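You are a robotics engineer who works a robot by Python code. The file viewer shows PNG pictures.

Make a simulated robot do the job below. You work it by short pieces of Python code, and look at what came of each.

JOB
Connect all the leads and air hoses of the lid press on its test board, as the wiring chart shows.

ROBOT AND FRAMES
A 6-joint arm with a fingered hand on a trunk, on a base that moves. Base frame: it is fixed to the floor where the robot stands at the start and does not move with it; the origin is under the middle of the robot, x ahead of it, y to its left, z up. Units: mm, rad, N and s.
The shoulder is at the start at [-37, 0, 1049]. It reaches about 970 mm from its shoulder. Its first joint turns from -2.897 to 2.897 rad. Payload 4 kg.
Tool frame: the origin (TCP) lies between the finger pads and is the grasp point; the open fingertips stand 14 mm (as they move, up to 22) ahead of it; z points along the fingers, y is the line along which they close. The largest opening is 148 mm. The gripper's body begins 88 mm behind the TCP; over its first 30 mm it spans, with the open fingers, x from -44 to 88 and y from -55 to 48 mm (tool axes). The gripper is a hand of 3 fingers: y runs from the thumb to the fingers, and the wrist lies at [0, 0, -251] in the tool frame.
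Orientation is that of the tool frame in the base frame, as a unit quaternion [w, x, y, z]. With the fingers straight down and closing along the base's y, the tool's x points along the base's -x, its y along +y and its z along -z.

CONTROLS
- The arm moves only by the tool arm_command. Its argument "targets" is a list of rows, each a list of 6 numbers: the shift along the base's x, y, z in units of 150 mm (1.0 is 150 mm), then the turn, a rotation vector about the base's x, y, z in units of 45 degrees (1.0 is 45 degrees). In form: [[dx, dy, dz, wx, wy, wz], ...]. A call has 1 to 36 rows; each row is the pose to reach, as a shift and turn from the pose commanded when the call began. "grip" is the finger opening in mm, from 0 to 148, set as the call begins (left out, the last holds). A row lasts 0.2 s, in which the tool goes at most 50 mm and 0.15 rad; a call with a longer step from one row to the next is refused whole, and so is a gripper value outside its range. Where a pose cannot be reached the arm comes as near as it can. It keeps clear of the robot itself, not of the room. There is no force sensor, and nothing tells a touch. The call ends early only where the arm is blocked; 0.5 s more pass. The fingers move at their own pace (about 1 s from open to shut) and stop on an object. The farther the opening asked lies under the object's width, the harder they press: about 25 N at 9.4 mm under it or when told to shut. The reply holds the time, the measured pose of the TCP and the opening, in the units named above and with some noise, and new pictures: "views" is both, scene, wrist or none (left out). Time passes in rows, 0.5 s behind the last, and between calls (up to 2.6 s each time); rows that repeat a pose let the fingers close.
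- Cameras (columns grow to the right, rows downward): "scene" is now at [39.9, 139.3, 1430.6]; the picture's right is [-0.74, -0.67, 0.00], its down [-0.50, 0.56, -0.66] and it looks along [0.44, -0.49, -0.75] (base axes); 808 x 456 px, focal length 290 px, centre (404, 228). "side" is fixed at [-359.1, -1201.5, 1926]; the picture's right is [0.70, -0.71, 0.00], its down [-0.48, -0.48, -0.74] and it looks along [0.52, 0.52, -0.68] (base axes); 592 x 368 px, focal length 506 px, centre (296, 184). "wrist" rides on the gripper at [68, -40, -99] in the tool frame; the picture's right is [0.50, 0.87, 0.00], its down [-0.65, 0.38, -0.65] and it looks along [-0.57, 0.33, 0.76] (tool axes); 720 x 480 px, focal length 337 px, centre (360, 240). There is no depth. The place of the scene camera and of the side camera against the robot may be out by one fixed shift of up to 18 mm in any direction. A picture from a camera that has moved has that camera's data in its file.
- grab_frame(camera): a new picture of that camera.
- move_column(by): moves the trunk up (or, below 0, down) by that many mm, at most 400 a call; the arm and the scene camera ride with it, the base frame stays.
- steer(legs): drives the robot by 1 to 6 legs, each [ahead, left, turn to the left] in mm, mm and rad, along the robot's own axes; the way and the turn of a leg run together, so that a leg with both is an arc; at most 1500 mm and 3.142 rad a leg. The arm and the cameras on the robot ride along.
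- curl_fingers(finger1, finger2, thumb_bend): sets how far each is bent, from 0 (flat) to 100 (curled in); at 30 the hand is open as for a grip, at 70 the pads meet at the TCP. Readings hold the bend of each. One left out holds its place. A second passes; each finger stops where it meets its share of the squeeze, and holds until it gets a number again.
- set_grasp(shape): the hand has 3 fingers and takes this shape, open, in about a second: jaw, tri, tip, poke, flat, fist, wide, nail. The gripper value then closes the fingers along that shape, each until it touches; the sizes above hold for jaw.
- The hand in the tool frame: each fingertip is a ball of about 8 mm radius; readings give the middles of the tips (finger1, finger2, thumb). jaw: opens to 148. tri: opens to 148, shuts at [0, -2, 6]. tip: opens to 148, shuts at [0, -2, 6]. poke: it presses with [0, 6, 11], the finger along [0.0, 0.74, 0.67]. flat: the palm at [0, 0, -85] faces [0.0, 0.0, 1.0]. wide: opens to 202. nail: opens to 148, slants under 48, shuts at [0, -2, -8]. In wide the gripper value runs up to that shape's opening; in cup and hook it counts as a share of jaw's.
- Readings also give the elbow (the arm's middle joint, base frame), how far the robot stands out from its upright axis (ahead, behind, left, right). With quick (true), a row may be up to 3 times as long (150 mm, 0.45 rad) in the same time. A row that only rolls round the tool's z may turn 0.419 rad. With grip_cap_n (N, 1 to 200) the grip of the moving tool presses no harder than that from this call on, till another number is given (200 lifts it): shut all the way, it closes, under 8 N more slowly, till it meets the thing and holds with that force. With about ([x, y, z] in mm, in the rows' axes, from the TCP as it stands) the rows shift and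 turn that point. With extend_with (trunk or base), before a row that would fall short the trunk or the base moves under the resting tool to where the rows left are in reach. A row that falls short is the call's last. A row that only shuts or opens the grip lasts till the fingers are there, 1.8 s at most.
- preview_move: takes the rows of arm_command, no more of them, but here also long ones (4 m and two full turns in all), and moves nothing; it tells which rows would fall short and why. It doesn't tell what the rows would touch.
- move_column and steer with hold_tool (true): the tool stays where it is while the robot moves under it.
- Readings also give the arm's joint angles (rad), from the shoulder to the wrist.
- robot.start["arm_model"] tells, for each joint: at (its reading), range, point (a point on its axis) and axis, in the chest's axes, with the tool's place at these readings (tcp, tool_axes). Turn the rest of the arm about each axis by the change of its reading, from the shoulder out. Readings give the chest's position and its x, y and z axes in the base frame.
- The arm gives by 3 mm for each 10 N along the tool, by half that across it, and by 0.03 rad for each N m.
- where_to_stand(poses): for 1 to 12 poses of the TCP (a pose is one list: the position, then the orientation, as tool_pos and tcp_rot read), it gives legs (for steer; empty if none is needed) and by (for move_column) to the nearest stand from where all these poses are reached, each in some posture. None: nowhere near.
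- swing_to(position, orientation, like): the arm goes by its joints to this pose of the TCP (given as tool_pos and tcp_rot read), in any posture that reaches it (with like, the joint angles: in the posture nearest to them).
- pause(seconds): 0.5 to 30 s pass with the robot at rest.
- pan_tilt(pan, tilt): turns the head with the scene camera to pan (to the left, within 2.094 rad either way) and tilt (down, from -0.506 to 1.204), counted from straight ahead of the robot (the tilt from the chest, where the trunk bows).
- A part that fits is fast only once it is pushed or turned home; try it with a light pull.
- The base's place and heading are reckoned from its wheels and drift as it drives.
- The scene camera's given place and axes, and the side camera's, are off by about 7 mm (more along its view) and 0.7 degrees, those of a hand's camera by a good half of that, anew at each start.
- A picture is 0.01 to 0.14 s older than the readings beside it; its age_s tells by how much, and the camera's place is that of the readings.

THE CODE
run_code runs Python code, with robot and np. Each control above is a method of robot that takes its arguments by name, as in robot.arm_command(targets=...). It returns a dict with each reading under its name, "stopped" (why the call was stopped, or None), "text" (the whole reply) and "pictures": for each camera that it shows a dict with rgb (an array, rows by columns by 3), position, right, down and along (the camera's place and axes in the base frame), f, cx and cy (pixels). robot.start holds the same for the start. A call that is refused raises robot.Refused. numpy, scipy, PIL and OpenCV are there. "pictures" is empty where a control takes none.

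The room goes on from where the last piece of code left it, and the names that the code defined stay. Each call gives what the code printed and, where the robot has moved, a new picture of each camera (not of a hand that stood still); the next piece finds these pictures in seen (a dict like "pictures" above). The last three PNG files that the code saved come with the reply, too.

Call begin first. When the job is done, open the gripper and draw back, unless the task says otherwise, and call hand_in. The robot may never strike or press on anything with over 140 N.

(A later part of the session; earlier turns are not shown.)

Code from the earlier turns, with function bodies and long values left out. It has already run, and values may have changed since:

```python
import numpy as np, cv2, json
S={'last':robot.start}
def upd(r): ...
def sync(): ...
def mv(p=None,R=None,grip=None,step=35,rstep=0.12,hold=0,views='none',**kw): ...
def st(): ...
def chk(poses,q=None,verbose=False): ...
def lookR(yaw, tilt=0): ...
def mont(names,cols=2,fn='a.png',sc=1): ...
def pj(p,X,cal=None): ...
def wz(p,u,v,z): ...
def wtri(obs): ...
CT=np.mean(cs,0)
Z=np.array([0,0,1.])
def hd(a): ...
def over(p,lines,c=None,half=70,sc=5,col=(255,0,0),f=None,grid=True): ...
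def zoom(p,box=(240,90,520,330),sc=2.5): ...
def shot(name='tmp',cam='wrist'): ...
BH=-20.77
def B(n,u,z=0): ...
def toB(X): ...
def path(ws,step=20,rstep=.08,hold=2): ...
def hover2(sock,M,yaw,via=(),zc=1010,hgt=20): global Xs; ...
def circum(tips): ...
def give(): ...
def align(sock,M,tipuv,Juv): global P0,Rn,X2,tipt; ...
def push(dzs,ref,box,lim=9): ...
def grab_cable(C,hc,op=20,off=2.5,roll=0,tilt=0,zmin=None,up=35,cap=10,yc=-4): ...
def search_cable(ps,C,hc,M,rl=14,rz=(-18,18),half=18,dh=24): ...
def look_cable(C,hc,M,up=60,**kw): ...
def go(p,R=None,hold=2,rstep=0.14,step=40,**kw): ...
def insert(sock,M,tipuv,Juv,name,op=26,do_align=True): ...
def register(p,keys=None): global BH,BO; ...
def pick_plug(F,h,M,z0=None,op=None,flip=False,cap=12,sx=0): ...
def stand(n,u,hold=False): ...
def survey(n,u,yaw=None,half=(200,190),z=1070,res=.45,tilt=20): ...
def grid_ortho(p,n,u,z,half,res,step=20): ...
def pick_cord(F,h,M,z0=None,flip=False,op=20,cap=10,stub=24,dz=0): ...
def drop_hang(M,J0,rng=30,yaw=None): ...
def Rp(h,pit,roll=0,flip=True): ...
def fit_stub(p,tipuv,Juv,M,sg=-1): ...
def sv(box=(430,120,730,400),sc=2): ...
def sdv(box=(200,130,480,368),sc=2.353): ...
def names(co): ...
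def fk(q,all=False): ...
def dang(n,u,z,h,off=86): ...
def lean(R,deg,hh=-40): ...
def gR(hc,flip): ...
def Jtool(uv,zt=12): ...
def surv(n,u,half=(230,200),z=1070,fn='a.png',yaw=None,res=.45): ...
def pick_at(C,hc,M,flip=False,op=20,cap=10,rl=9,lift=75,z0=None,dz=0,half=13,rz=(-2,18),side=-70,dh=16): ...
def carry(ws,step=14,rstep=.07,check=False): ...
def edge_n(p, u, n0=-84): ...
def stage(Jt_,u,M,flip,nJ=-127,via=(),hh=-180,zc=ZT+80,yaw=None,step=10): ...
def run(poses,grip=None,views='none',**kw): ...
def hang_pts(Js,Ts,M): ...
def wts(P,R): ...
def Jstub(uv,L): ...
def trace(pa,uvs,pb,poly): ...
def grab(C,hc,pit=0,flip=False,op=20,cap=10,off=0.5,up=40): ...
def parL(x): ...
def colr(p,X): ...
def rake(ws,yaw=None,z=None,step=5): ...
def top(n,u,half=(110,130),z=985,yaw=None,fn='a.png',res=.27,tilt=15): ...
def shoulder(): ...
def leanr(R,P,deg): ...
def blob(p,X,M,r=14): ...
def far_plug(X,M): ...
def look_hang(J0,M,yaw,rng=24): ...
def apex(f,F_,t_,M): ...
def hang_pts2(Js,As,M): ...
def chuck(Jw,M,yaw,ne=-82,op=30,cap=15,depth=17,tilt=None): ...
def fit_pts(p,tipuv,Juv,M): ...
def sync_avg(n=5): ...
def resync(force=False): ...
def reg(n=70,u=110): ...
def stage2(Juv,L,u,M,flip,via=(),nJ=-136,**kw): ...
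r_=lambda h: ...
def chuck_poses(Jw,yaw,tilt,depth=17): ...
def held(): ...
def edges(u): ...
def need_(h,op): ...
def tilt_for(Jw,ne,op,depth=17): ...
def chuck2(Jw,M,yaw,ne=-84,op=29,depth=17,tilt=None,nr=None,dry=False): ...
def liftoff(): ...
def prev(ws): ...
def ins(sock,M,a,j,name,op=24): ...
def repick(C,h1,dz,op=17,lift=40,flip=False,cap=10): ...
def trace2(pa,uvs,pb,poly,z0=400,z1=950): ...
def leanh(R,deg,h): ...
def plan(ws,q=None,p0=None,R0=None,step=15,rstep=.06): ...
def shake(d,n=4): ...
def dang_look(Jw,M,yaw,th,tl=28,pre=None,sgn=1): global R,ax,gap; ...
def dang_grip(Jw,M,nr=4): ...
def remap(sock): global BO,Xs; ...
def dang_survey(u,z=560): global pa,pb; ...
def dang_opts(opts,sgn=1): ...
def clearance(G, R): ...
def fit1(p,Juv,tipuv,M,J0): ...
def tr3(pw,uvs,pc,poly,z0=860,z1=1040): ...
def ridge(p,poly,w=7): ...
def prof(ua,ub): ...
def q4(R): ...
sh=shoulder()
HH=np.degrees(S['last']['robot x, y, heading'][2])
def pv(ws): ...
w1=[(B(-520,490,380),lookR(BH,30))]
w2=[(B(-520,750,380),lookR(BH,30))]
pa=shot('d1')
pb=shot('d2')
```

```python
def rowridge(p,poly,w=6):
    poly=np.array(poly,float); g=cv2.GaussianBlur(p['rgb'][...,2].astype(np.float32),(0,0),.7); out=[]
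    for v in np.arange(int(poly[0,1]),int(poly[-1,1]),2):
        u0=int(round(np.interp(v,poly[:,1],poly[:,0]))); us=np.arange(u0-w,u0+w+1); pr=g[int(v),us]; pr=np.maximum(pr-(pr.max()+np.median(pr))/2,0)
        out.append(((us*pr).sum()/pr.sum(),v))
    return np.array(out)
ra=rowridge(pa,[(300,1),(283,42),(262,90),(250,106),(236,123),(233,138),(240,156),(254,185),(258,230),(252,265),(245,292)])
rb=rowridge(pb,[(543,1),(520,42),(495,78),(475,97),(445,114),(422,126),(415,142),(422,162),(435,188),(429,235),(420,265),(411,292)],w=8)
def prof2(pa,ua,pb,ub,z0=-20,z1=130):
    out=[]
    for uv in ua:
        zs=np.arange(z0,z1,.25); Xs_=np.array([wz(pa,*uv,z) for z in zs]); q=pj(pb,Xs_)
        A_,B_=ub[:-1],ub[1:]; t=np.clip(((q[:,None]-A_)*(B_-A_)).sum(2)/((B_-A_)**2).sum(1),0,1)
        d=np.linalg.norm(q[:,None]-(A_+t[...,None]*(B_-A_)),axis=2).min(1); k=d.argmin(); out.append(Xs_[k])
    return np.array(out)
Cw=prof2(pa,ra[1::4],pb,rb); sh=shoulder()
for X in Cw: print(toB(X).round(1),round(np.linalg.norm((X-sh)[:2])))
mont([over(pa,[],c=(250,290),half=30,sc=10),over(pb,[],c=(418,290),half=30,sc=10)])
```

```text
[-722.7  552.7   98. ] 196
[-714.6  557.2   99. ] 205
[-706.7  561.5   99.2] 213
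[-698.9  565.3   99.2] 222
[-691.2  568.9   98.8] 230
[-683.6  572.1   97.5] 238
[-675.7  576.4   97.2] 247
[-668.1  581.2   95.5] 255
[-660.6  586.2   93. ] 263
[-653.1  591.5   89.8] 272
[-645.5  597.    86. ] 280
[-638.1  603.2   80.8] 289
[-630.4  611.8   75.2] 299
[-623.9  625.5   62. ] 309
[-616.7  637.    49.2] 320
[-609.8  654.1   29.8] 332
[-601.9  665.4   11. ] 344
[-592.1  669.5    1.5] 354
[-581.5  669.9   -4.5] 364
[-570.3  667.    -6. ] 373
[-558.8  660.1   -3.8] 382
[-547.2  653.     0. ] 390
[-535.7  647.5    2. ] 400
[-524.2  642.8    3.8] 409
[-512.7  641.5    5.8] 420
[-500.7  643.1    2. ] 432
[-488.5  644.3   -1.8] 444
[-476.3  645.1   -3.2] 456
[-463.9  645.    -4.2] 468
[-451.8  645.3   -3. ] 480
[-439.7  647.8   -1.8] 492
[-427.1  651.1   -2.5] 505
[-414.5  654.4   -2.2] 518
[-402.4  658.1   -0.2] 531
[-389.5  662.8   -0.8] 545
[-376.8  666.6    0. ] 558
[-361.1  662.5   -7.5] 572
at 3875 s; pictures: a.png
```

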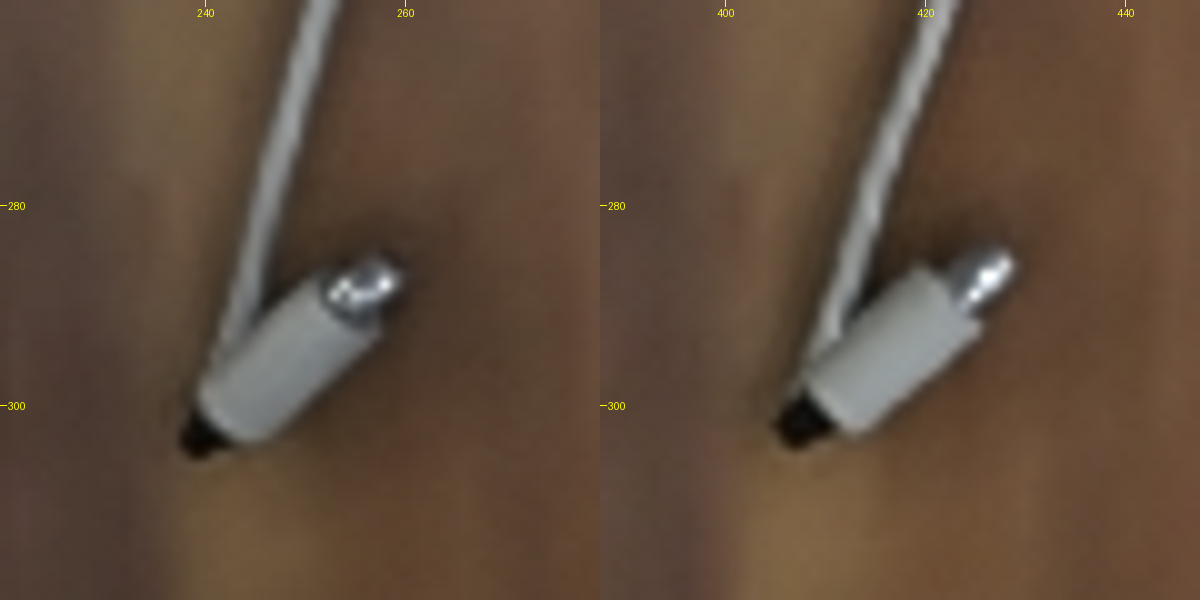

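```python
C=B(-526,643.5,10); hc=BH+15
w1=[(B(-490,670,250),lookR(BH-30,12)),(B(-520,650,100),lookR(BH-40,0))]
w2=[(B(-515,643,95),gR(hc,True))]
for ws in (w1,w1+w2,w1+w2+[(B(-526,643.5,16),gR(hc,True))]):
    c=chk(plan(ws)); print('%.2f %.2f'%c[:2],c[2].round(2)); print(pv(ws)['text'].split('fingertips at')[0][:400])
run(path(w1,step=18,hold=4),grip=100); sync_avg(3); pa=shot('k0')
run(path(w2,step=18,hold=4)); sync_avg(3); pb=shot('k2'); st()
mont([pa['rgb'],pb['rgb']],2,sc=1.3)
```

```text
0.39 0.05 [ 0.21  1.67  0.    1.12  0.45  0.12 -1.03]
every row is in reach

0.37 0.06 [ 0.2   1.69  0.    1.09  0.37  0.13 -2.41]
every row is in reach

0.04 0.13 [ 0.2   2.02  0.    0.57  0.15  0.32 -2.19]
every row is in reach

sync [-1.44 -0.17  1.  ] [-0.07  0.57  0.34]
sync [ 0.76  0.63 -1.8 ] [ 0.01  0.11 -0.11]
t 3887.1 pos [-341.6 -544.3   93.2] err [0. 0. 0.] rerr [ 0. -0.  0.] g 99.6 q [0.199, 1.693, 0.0, 1.082, 0.344, 0.138, -2.384]
at 3887 s; pictures: scene, wrist, side, a.png
```

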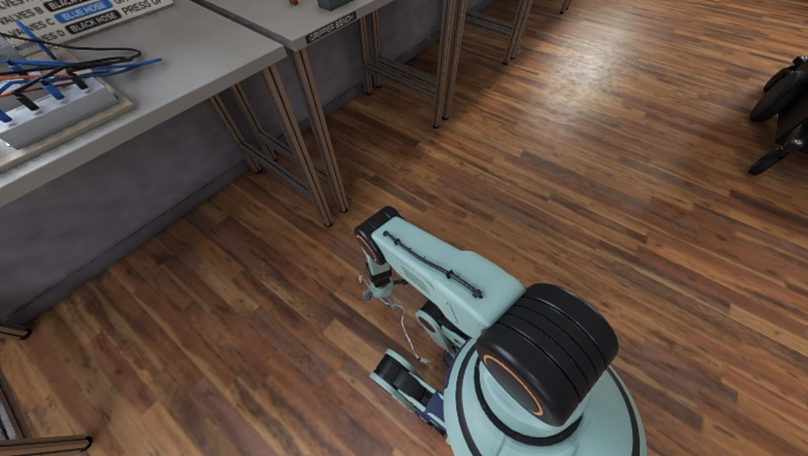

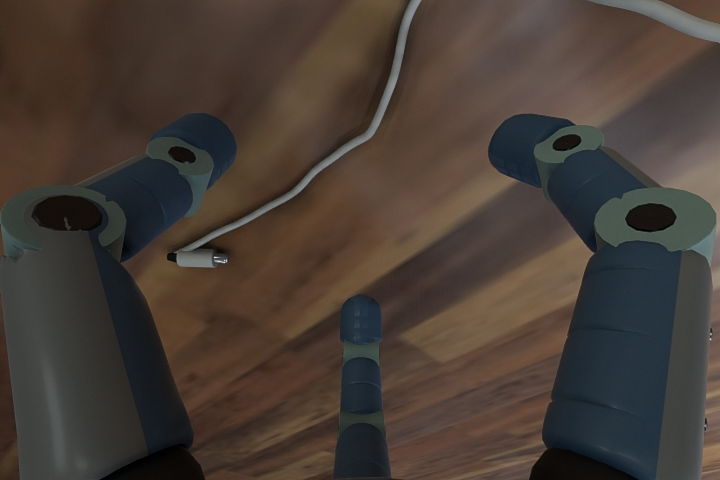

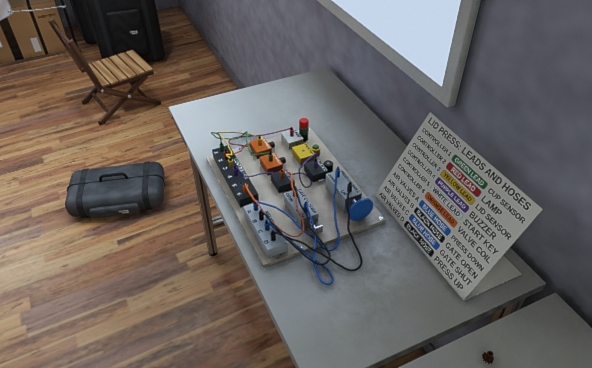

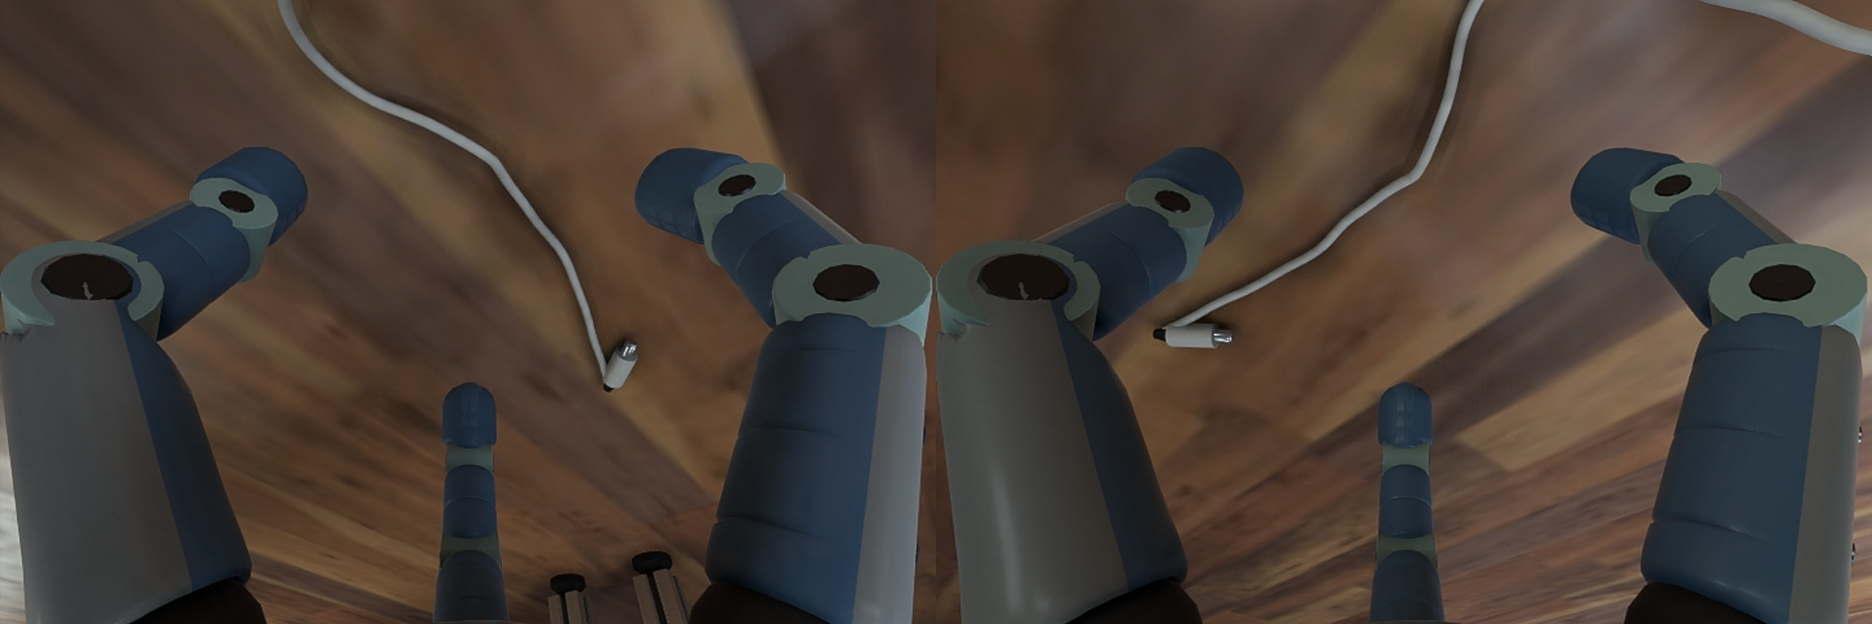

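```python
def snap(p,poly,w=9,n=40):
    poly=np.array(poly,float); s=np.r_[0,np.cumsum(np.linalg.norm(np.diff(poly,axis=0),axis=1))]; ss=np.linspace(0,s[-1],n)
    P=np.c_[np.interp(ss,s,poly[:,0]),np.interp(ss,s,poly[:,1])]; T=np.gradient(P,axis=0); T/=np.linalg.norm(T,axis=1)[:,None]; N=T[:,::-1]*[1,-1]
    g=cv2.GaussianBlur(p['rgb'][...,2].astype(np.float32),(0,0),.7); o=np.arange(-w,w+.1,.5); out=[]
    for c,nn in zip(P,N):
        Q=(c+o[:,None]*nn).astype(np.float32); pr=cv2.remap(g,Q[None,:,0],Q[None,:,1],cv2.INTER_LINEAR)[0]; m=pr>(pr.max()*.35+pr.min()*.65); out.append(c+nn*o[m].mean())
    return np.array(out)
k=1.3
ra=snap(pa,np.array([(287,5),(305,48),(340,82),(385,106),(440,130),(493,160),(520,203),(560,250),(585,310),(603,368)])/k,n=60)
rb=snap(pb,(np.array([(1474,5),(1459,45),(1447,105),(1432,142),(1415,177),(1365,208),(1320,250),(1270,277),(1225,298),(1187,320)])-[936,0])/k,n=60)
Cw=prof2(pa,ra[2::2],pb,rb,-15,40)
for X in Cw: print(toB(X).round(1),round(np.linalg.norm((X-shoulder())[:2])))
```

```text
[-606.5  665.1   11.5] 339
[-601.7  666.3   12. ] 344
[-596.7  667.2   11.5] 349
[-591.4  667.9    9.8] 354
[-585.8  668.1    7. ] 360
[-580.   668.1    3.5] 365
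[-573.7  667.6    0.2] 370
[-567.5  665.1   -0.2] 375
[-561.6  661.3    1.2] 380
[-555.7  657.3    2.8] 384
[-549.8  653.4    5.2] 388
[-543.5  650.3    6. ] 393
[-537.   647.3    6.8] 398
[-530.5  644.4    8. ] 404
[-523.7  641.8    8.8] 410
[-516.2  640.8    8.8] 417
[-507.2  642.1    6.2] 426
[-497.6  643.     4. ] 435
[-487.9  643.7    2.2] 445
[-477.6  644.6    0.8] 455
[-467.6  644.5    0.5] 465
[-457.3  644.3    0.8] 474
[-446.3  645.8    0.8] 486
[-434.5  648.8    0.2] 498
[-422.8  651.8    0.7] 510
[-410.6  655.1    1.5] 522
[-397.5  659.6    1.8] 536
[-382.6  664.3    1.2] 552
[-369.5  667.7    3.5] 565
at 3887 s; pictures: none, as the robot has not moved
```

```python
C=B(-527,643.2,8.4); hc=BH+18; R=gR(hc,True); G=np.r_[C[:2],16.0]-R@[0,-4,0]
print(pv([(G+Z*22,R),(G,R)])['text'])
mv(G+Z*22,R,grip=20,step=10,hold=4); resync(); mv(G,step=4,hold=3); e,p=give(); print('give',e); im1=zoom(p,(248,90,473,315),2)
mv(grip=0,hold=5,grip_cap_n=18); print(S['last']['fingertips']); im2=zoom(shot(),(248,90,473,315),2)
mv(G+Z*45,step=4,hold=3); held(); im3=zoom(shot('k1'),(248,90,473,315),2); mont([im1,im2,im3],3,'b.png'); st()
```

```text
every row is in reach
fingertips at the last pose, as now bent (base frame): [[-402.0, -505.0, 11.0], [-302.0, -511.0, 11.0], [-357.0, -595.0, 11.0]]
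give [-1.67 -0.35  1.43]
[[8.0, 5.5, 8.6], [0.9, 4.8, 3.4], [0.6, -7.7, 7.6]]
tip radii [9.71 4.88 7.72]
t 3896.5 pos [-354.  -536.2   62.9] err [-0.62  0.56  1.9 ] rerr [ 0.34 -0.01 -0.12] g 0.0 q [0.199, 1.794, 0.0, 0.967, 0.353, 0.152, -2.443]
at 3897 s; pictures: scene, wrist, side, b.png
```

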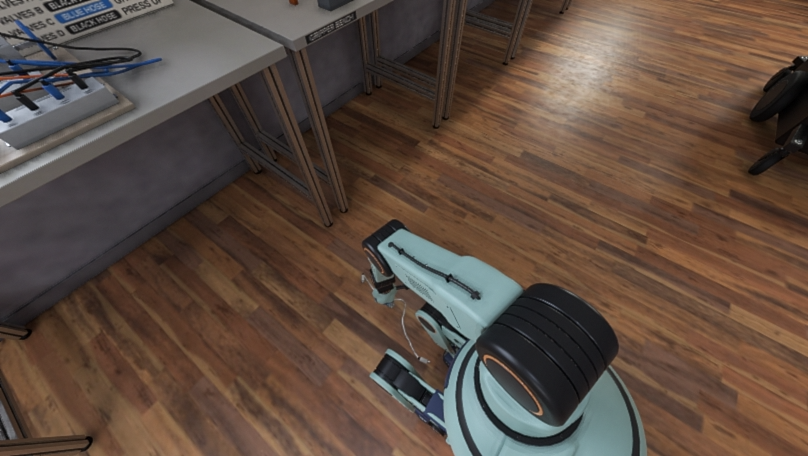

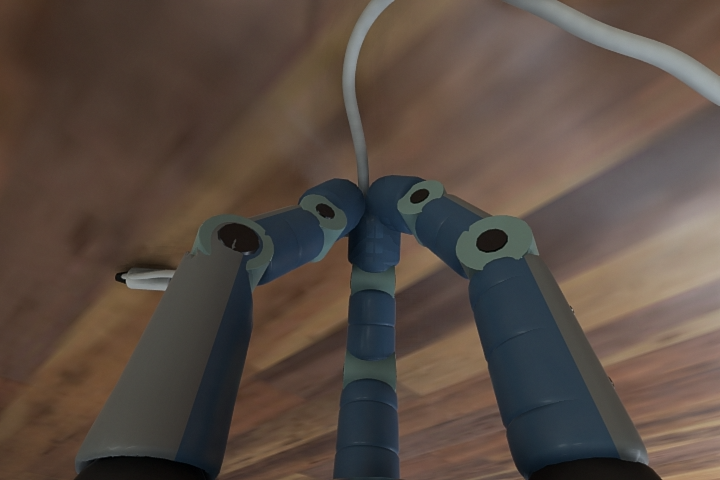

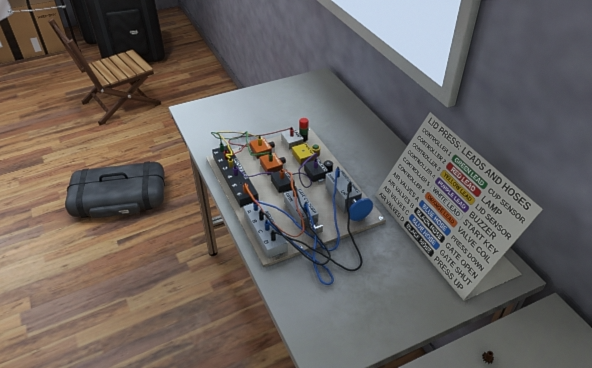

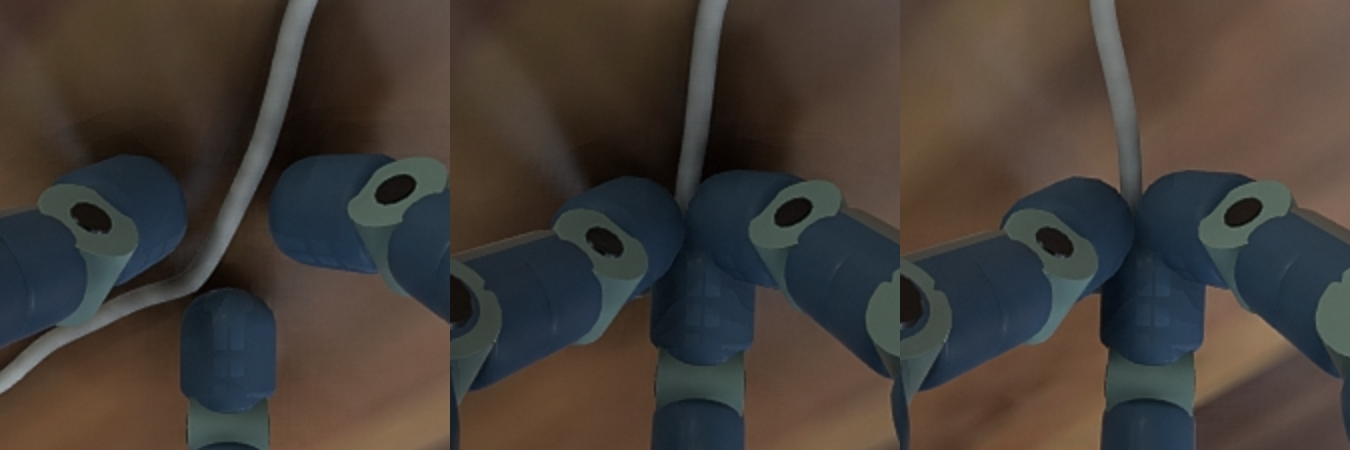

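```python
ws=[(B(-505,600,120),gR(BH+5,True)),(B(-465,560,220),gR(BH,True))]
c=chk(plan(ws)); print('%.2f %.2f'%c[:2],c[2].round(2)); print(pv(ws)['text'].split('fingertips at')[0][:400])
ws2=[(B(-430,545,320),gR(BH,True)),(B(-400,545,500),gR(BH,True))]
c=chk(plan(ws+ws2)); print('%.2f %.2f'%c[:2],c[2].round(2)); print(pv(ws+ws2)['text'].split('fingertips at')[0][:400])
run(path(ws,step=7,hold=3)); held(); w0=shot('w0'); a0=shot('sc0','scene')
run(path(ws2,step=7,hold=3)); held(); upd(robot.pause(seconds=2)); w=shot('w'); a=shot('sc','scene')
mont([over(a0,[],c=(380,290),half=100,sc=4),over(a,[],c=(350,260),half=100,sc=4)]); st()
```

```text
0.30 0.08 [ 0.04  1.34  0.    1.44  0.08  0.12 -1.7 ]
every row is in reach

0.30 0.08 [ 0.01  0.7   0.    1.72  0.    0.48 -1.6 ]
every row is in reach

tip radii [9.9  4.88 7.72]
tip radii [9.9  4.88 7.72]
t 3916.3 pos [-200.8 -495.   499.8] err [-1.19  0.43 -0.2 ] rerr [ 0.27 -0.4  -0.25] g 0.0 q [0.012, 0.693, 0.0, 1.73, 0.023, 0.471, -1.618]
at 3917 s; pictures: scene, wrist, side, a.png
```

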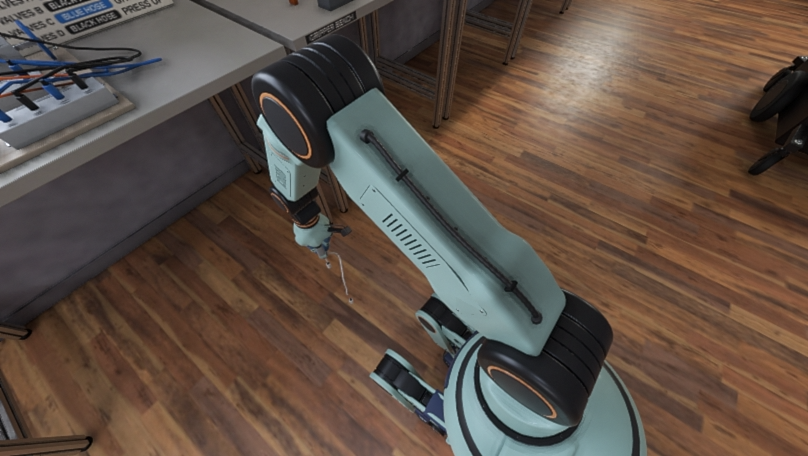

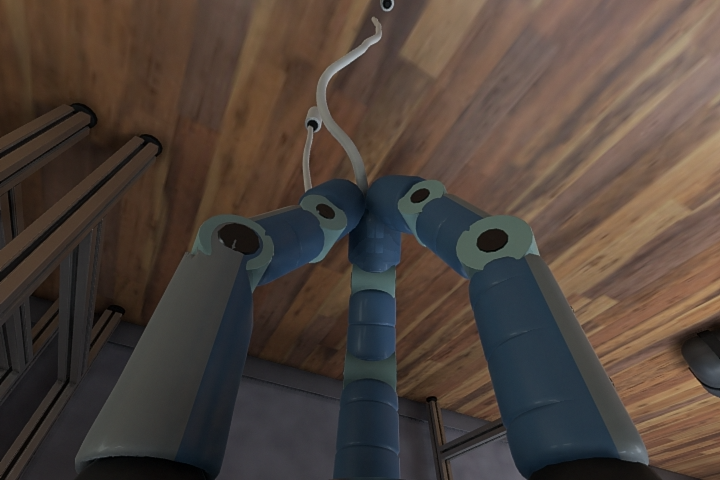

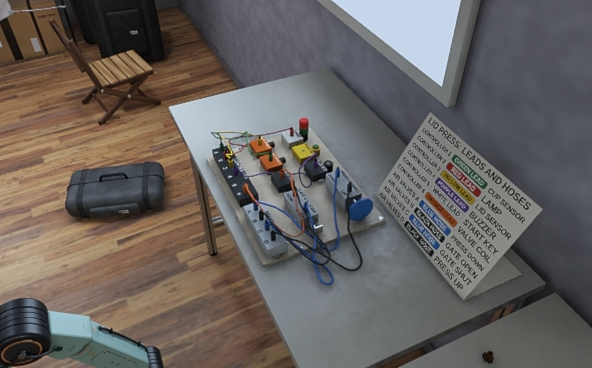

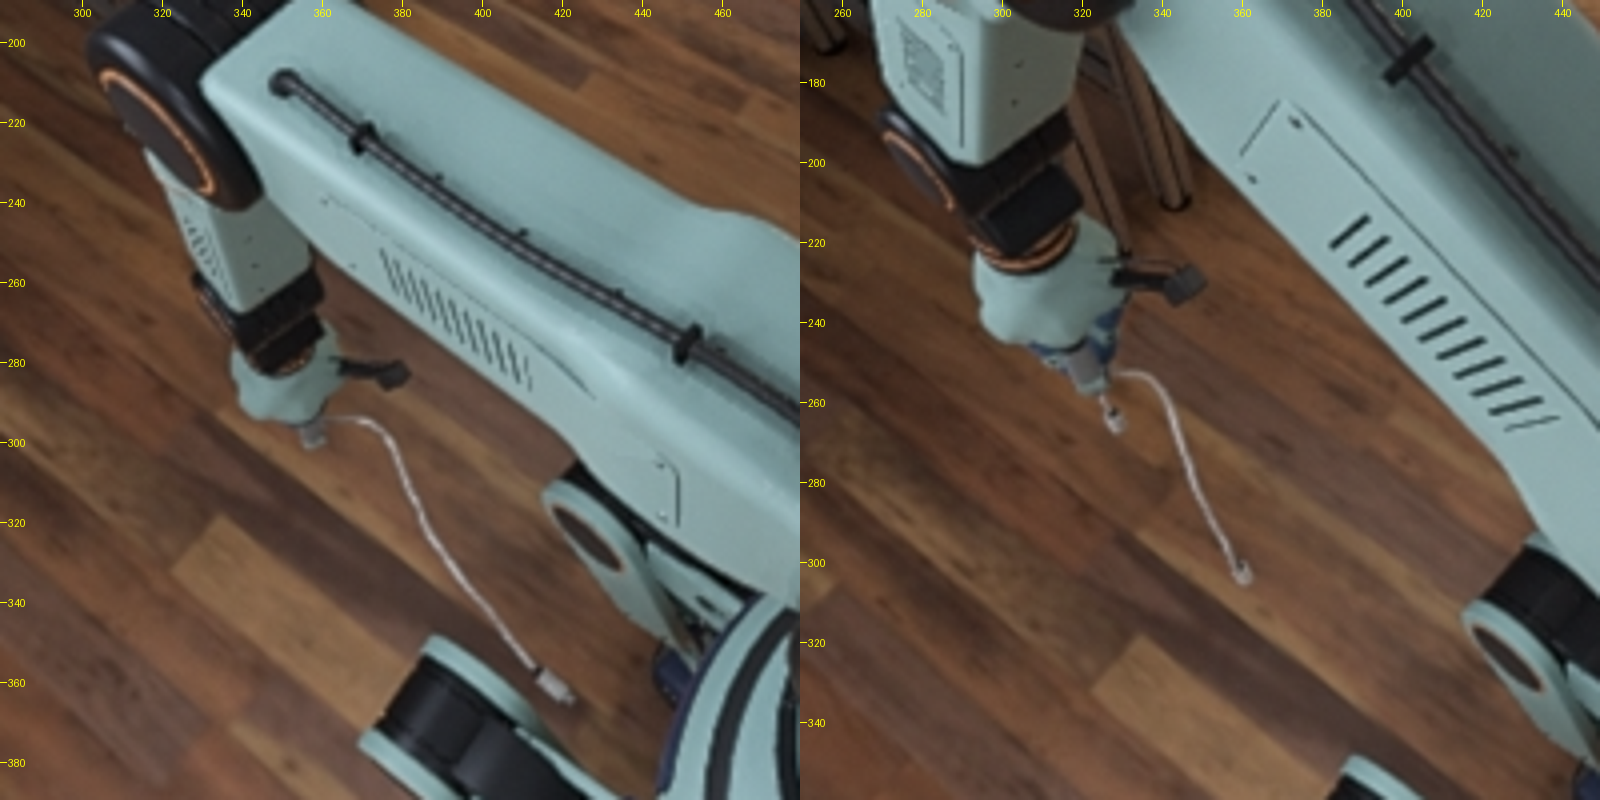

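```python
run(path([(B(-450,580,700),gR(BH,True))],step=10,hold=2))
upd(robot.move_column(by=199)); sync(); held(); print(toB(S['p']))
ws=[(B(-480,640,1080),gR(BH-90,True)),(B(-490,680,1270),gR(BH,False))]
c=chk(plan(ws)); print('%.2f %.2f'%c[:2],c[2].round(2))
run(path(ws,step=10,rstep=.07,hold=3)); held(); upd(robot.pause(seconds=2)); st()
```

```text
tip radii [9.9  4.88 8.  ]
[-451.11  580.16  898.9 ]
0.15 0.06 [0.37 0.16 0.   0.96 0.07 1.85 1.21]
tip radii [11.05  5.37  8.43]
t 3942.2 pos [-332.3 -587.1 1270.3] err [0.22 1.38 0.3 ] rerr [ 0.01 -0.58  0.45] g 0.0 q [0.374, 0.15, 0.0, 0.969, 0.075, 1.847, 1.196]
at 3942 s; pictures: scene, wrist, side
```

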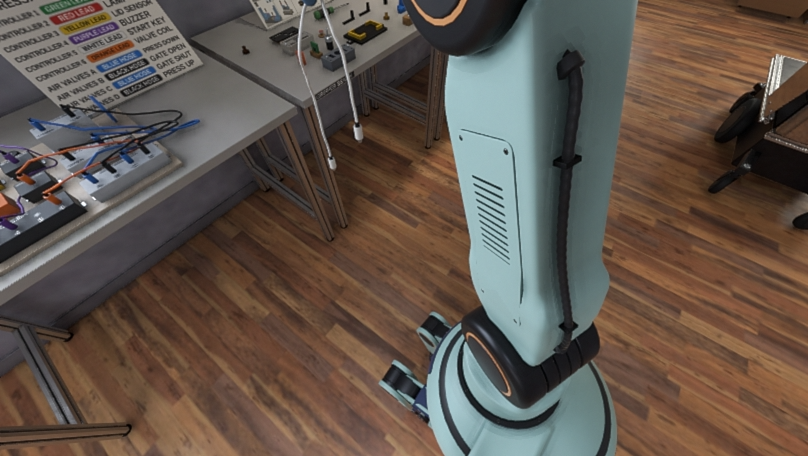

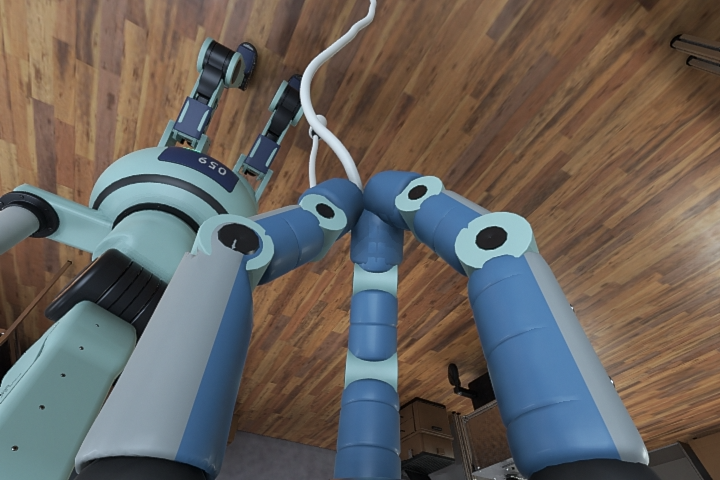

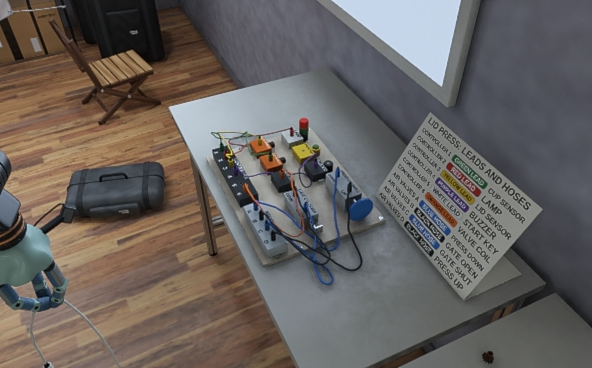

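```python
stand(-390,535); held(); upd(robot.pause(seconds=8)); print(toB(S['p']))
a=shot('sc','scene'); b=shot('sd','side')
mont([over(a,[],c=(320,150),half=100,sc=4),over(b,[],c=(340,250),half=100,sc=4)])
```

```text
stand [-392.    539.92    0.  ] -0.396
tip radii [11.05  5.37  8.43]
[  26.59  690.58 1270.8 ]
at 3954 s; pictures: scene, wrist, side, a.png
```

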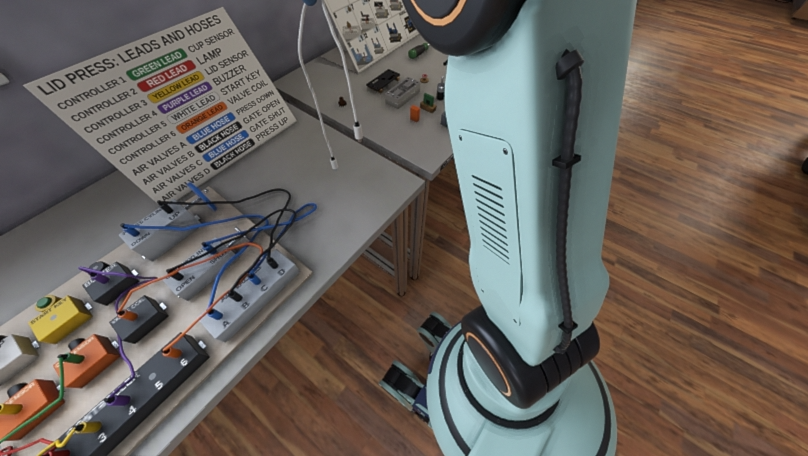

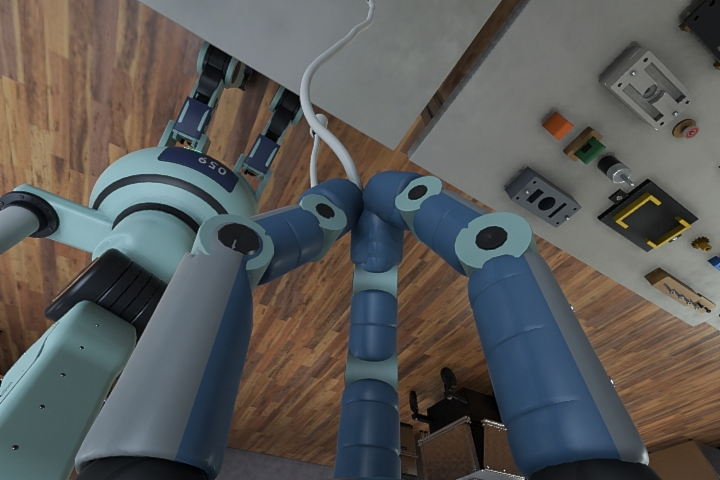

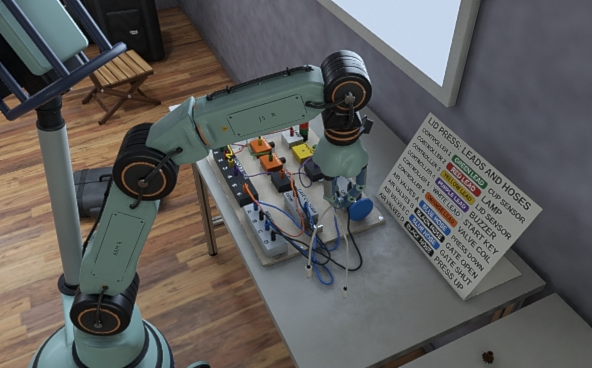

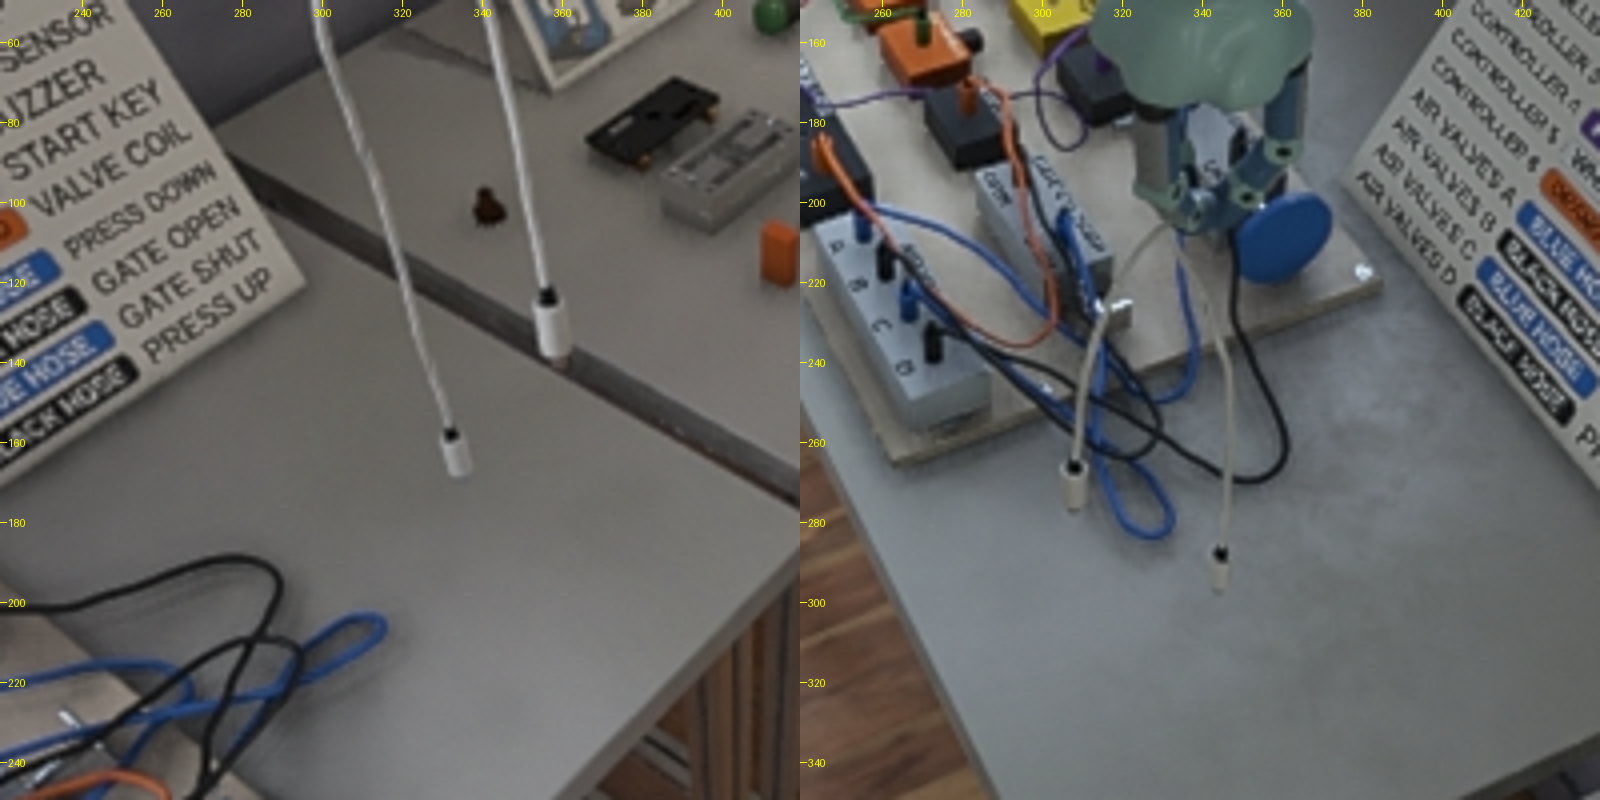

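```python
JL,e=wtri([(a,332,156.5),(b,344.5,286.5)]); print('long',toB(JL),toB(JL)-toB(S['p']),e)
JS,e=wtri([(a,356.3,121.5),(b,308,264.5)]); print('short',toB(JS),toB(JS)-toB(S['p']),e)
for nm,ua,ub in [('chart corner',(296,121),(464,300)),('table corner',(428,182),None),('blue bow',(316,206),(329,283))]:
    if ub: X,e=wtri([(a,*ua),(b,*ub)]); print(nm,toB(X),e)
    else: print(nm,toB(wz(a,*ua,848)))
```

```text
long [ 75.33 673.25 961.67] [  48.74  -17.32 -309.13] [[-2.8, -1.6], [-1.7, 2.5]]
short [ -20.5   675.97 1097.19] [ -47.09  -14.6  -173.61] [[-3.5, -2.3], [-2.0, 2.8]]
chart corner [357.43 777.31 866.94] [[-3.4, -2.1], [-2.1, 3.9]]
table corner [-98.96 825.84 848.  ]
blue bow [ 79.91 589.53 864.4 ] [[-3.8, -2.0], [-2.3, 3.1]]
at 3954 s; pictures: none, as the robot has not moved
```

```python
R0=gR(BH,False)
for ln in (20,28,35):
    R=leanh(R0,ln,BH+195); c=chk(plan([(B(120,720,1260),leanh(R0,ln*.6,BH+195)),(B(265,745,1235),R)])); print(ln,'%.2f %.2f'%c[:2],c[2].round(2))
R=leanh(R0,35,BH+195)
run(path([(B(120,720,1260),leanh(R0,22,BH+195)),(B(255,745,1240),R)],step=7,rstep=.04,hold=3)); held(); upd(robot.pause(seconds=6))
a=shot('sc','scene'); b=shot('sd','side')
mont([over(a,[],c=(290,110),half=100,sc=4),over(b,[],c=(420,250),half=100,sc=4)])
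```

```text
20 -9.00 0.16 [0.38 0.74 0.   0.17 0.26 1.77 1.26]
28 -9.00 0.90 [0.42 0.5  0.   0.68 0.36 1.41 1.16]
35 0.20 0.14 [0.45 0.66 0.   0.35 0.46 1.48 1.19]
tip radii [9.42 5.37 8.43]
at 3970 s; pictures: scene, wrist, side, a.png
```

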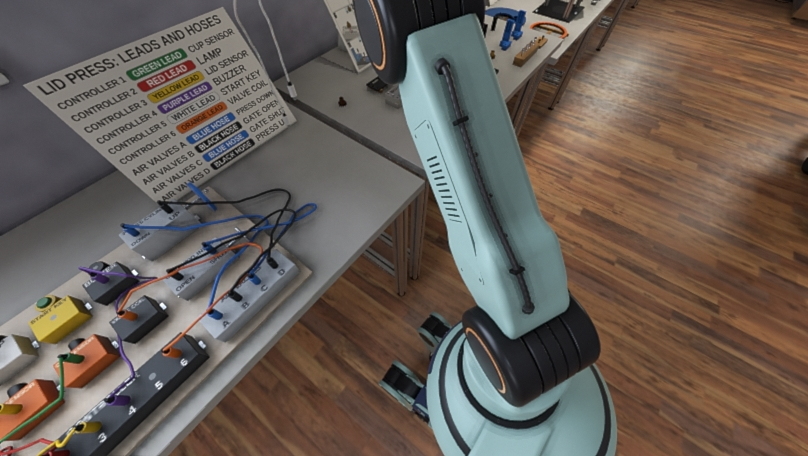

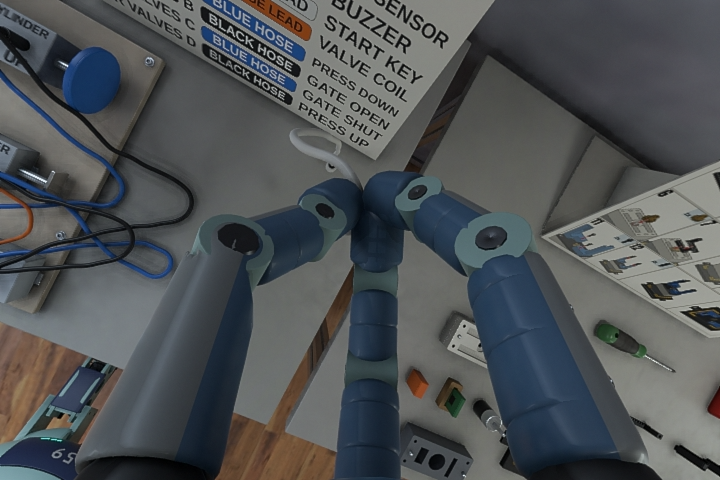

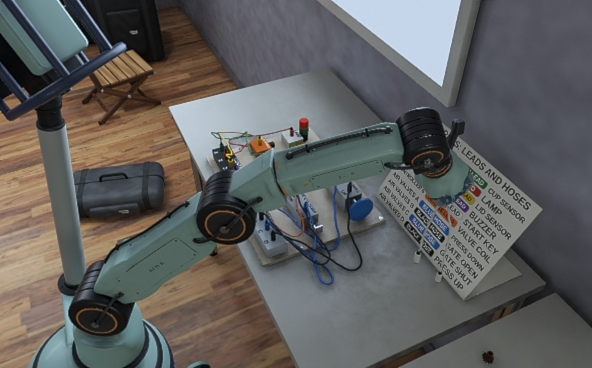

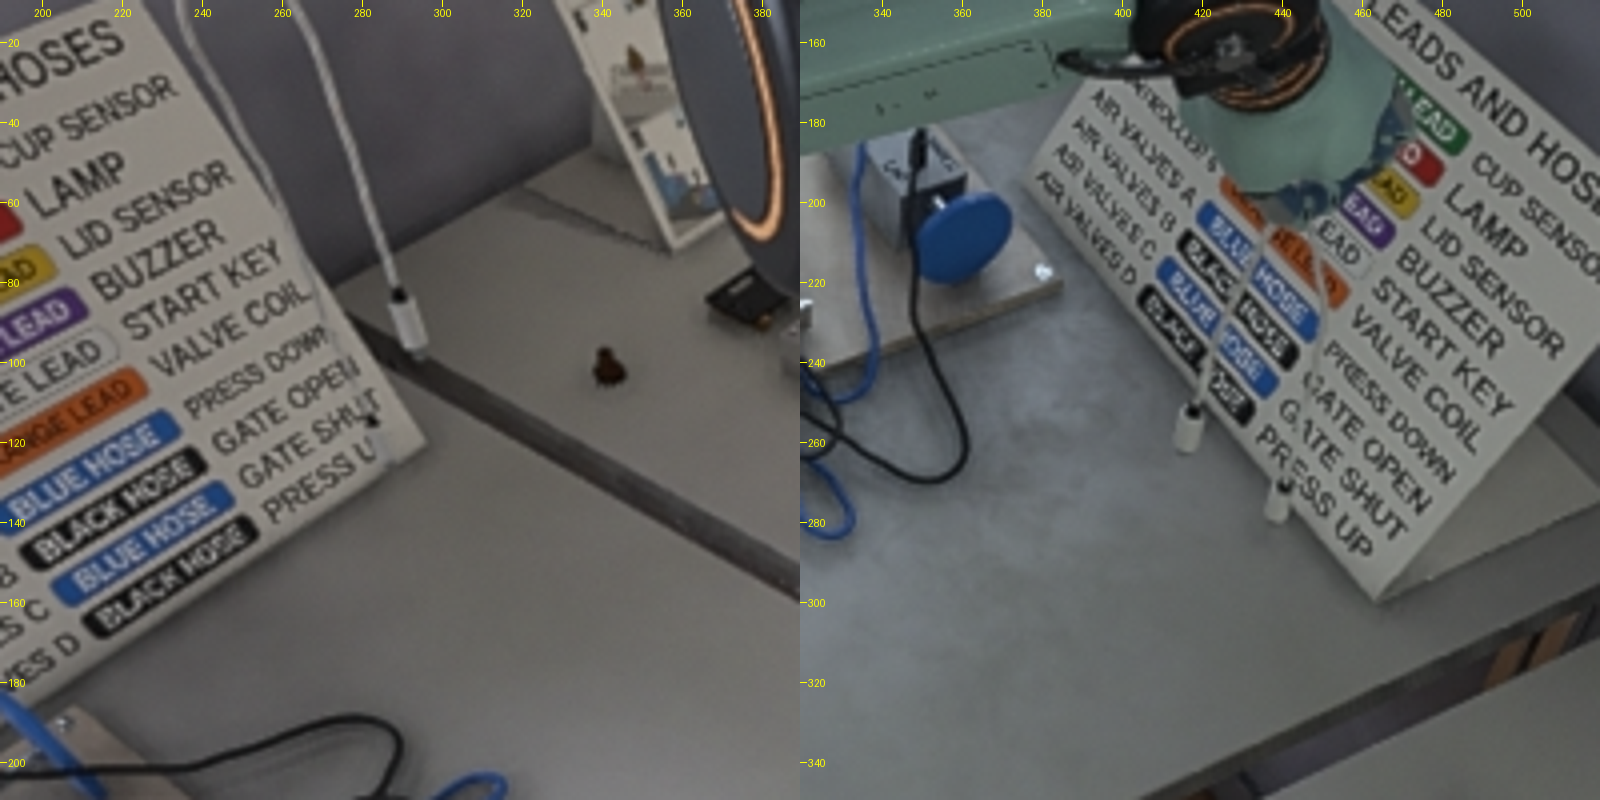

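```python
JL,e=wtri([(a,282.3,113.5),(b,440.5,269.5)]); print('long',toB(JL),toB(JL)-toB(S['p']),e)
JS,e=wtri([(a,289,81),(b,417.5,251)]); print('short',toB(JS),toB(JS)-toB(S['p']),e)
```

```text
long [311.22 720.75 946.42] [  56.22  -24.25 -293.58] [[-4.0, -2.5], [-2.0, 4.0]]
short [ 224.34  721.87 1064.08] [ -30.66  -23.13 -175.92] [[-3.6, -2.5], [-1.6, 3.4]]
at 3970 s; pictures: none, as the robot has not moved
```

```python
L=lambda d:leanh(R0,d,BH+195)
ws=[(B(266,752,1215),L(35)),(B(266,752,1200),L(35)),(B(235,745,1172),L(30)),(B(185,718,1135),L(20)),(B(138,685,1095),L(8))]
c=chk(plan(ws)); print('%.2f %.2f'%c[:2],c[2].round(2))
run(path(ws,step=5,rstep=.03,hold=3)); held(); upd(robot.pause(seconds=2))
a=shot('sc','scene'); b=shot('sd','side')
mont([over(a,[],c=(310,140),half=80,sc=5),over(b,[],c=(390,265),half=80,sc=5)])
```

```text
0.48 0.11 [0.29 0.31 0.   1.25 0.13 1.3  1.23]
tip radii [10.37  5.37  8.43]
at 3985 s; pictures: scene, wrist, side, a.png
```

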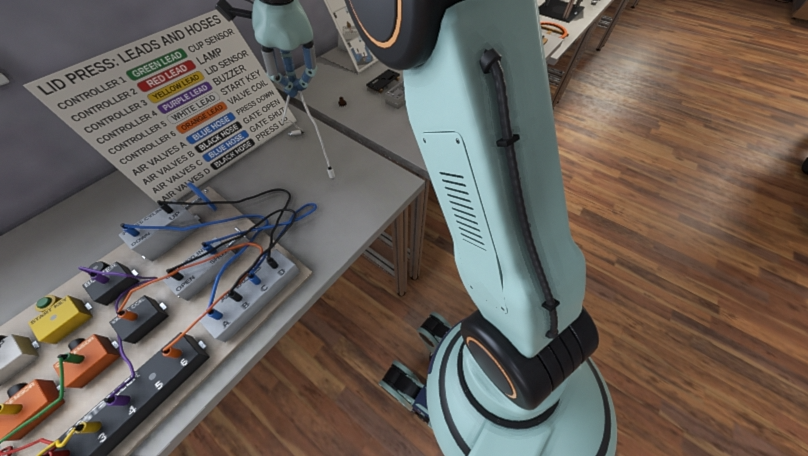

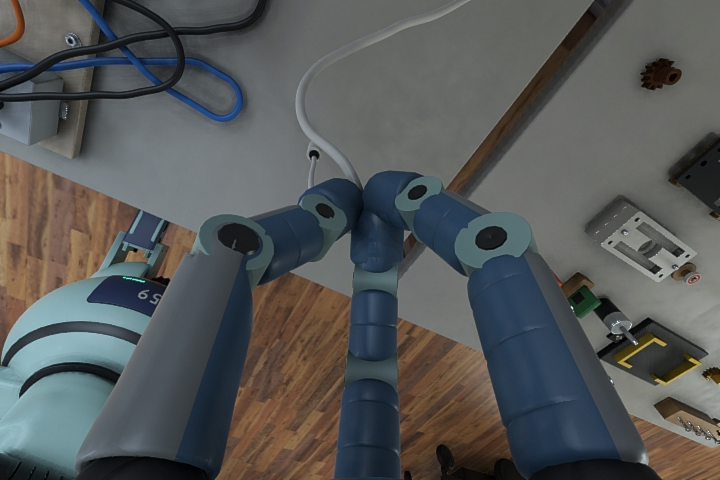

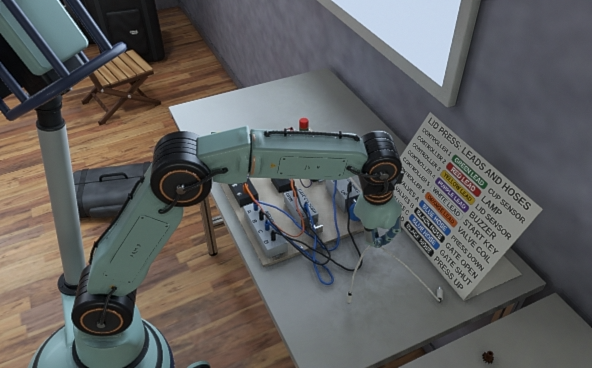

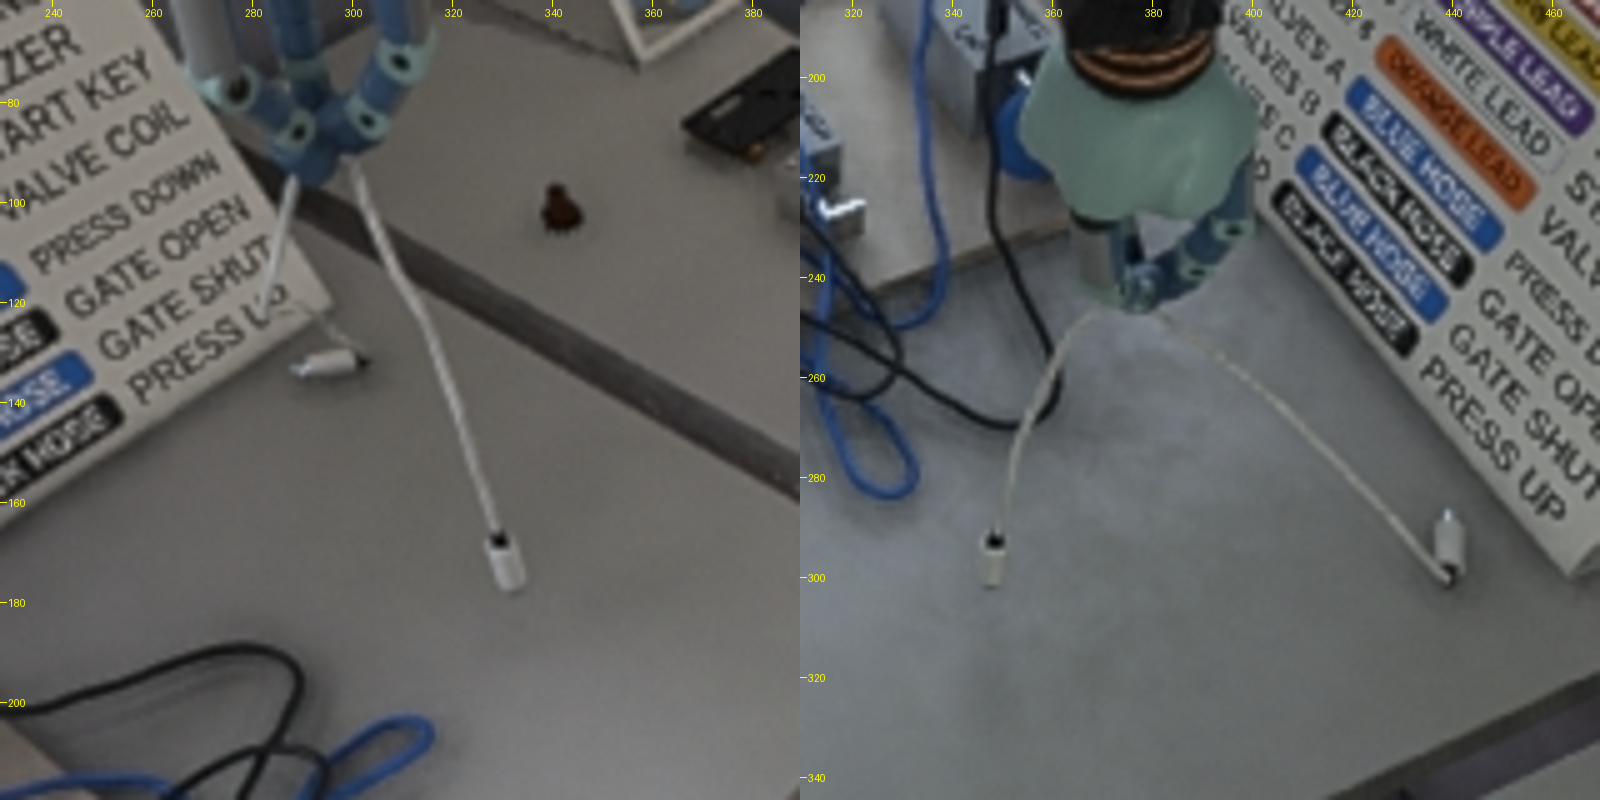

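```python
print(toB(wz(a,303,132,856)),toB(wz(b,439.5,300.5,856)))
ws=[(B(135,686,1075),L(4)),(B(108,705,1040),gR(BH-8,False)),(B(68,728,975),gR(BH-20,False))]
run(path(ws,step=5,rstep=.03,hold=3)); a0=shot('sc0','scene')
ws=[(B(40,745,915),gR(BH-28,False))]
run(path(ws,step=5,rstep=.03,hold=3)); held()
a=shot('sc','scene'); b=shot('sd','side')
mont([over(a0,[],c=(340,170),half=70,sc=4),over(a,[],c=(340,170),half=70,sc=4),over(b,[],c=(380,298),half=70,sc=4)],3)
```

```text
[301.05 762.35 856.  ] [319.56 740.96 856.  ]
tip radii [10.37  5.37  8.43]
at 3996 s; pictures: scene, wrist, side, a.png
```

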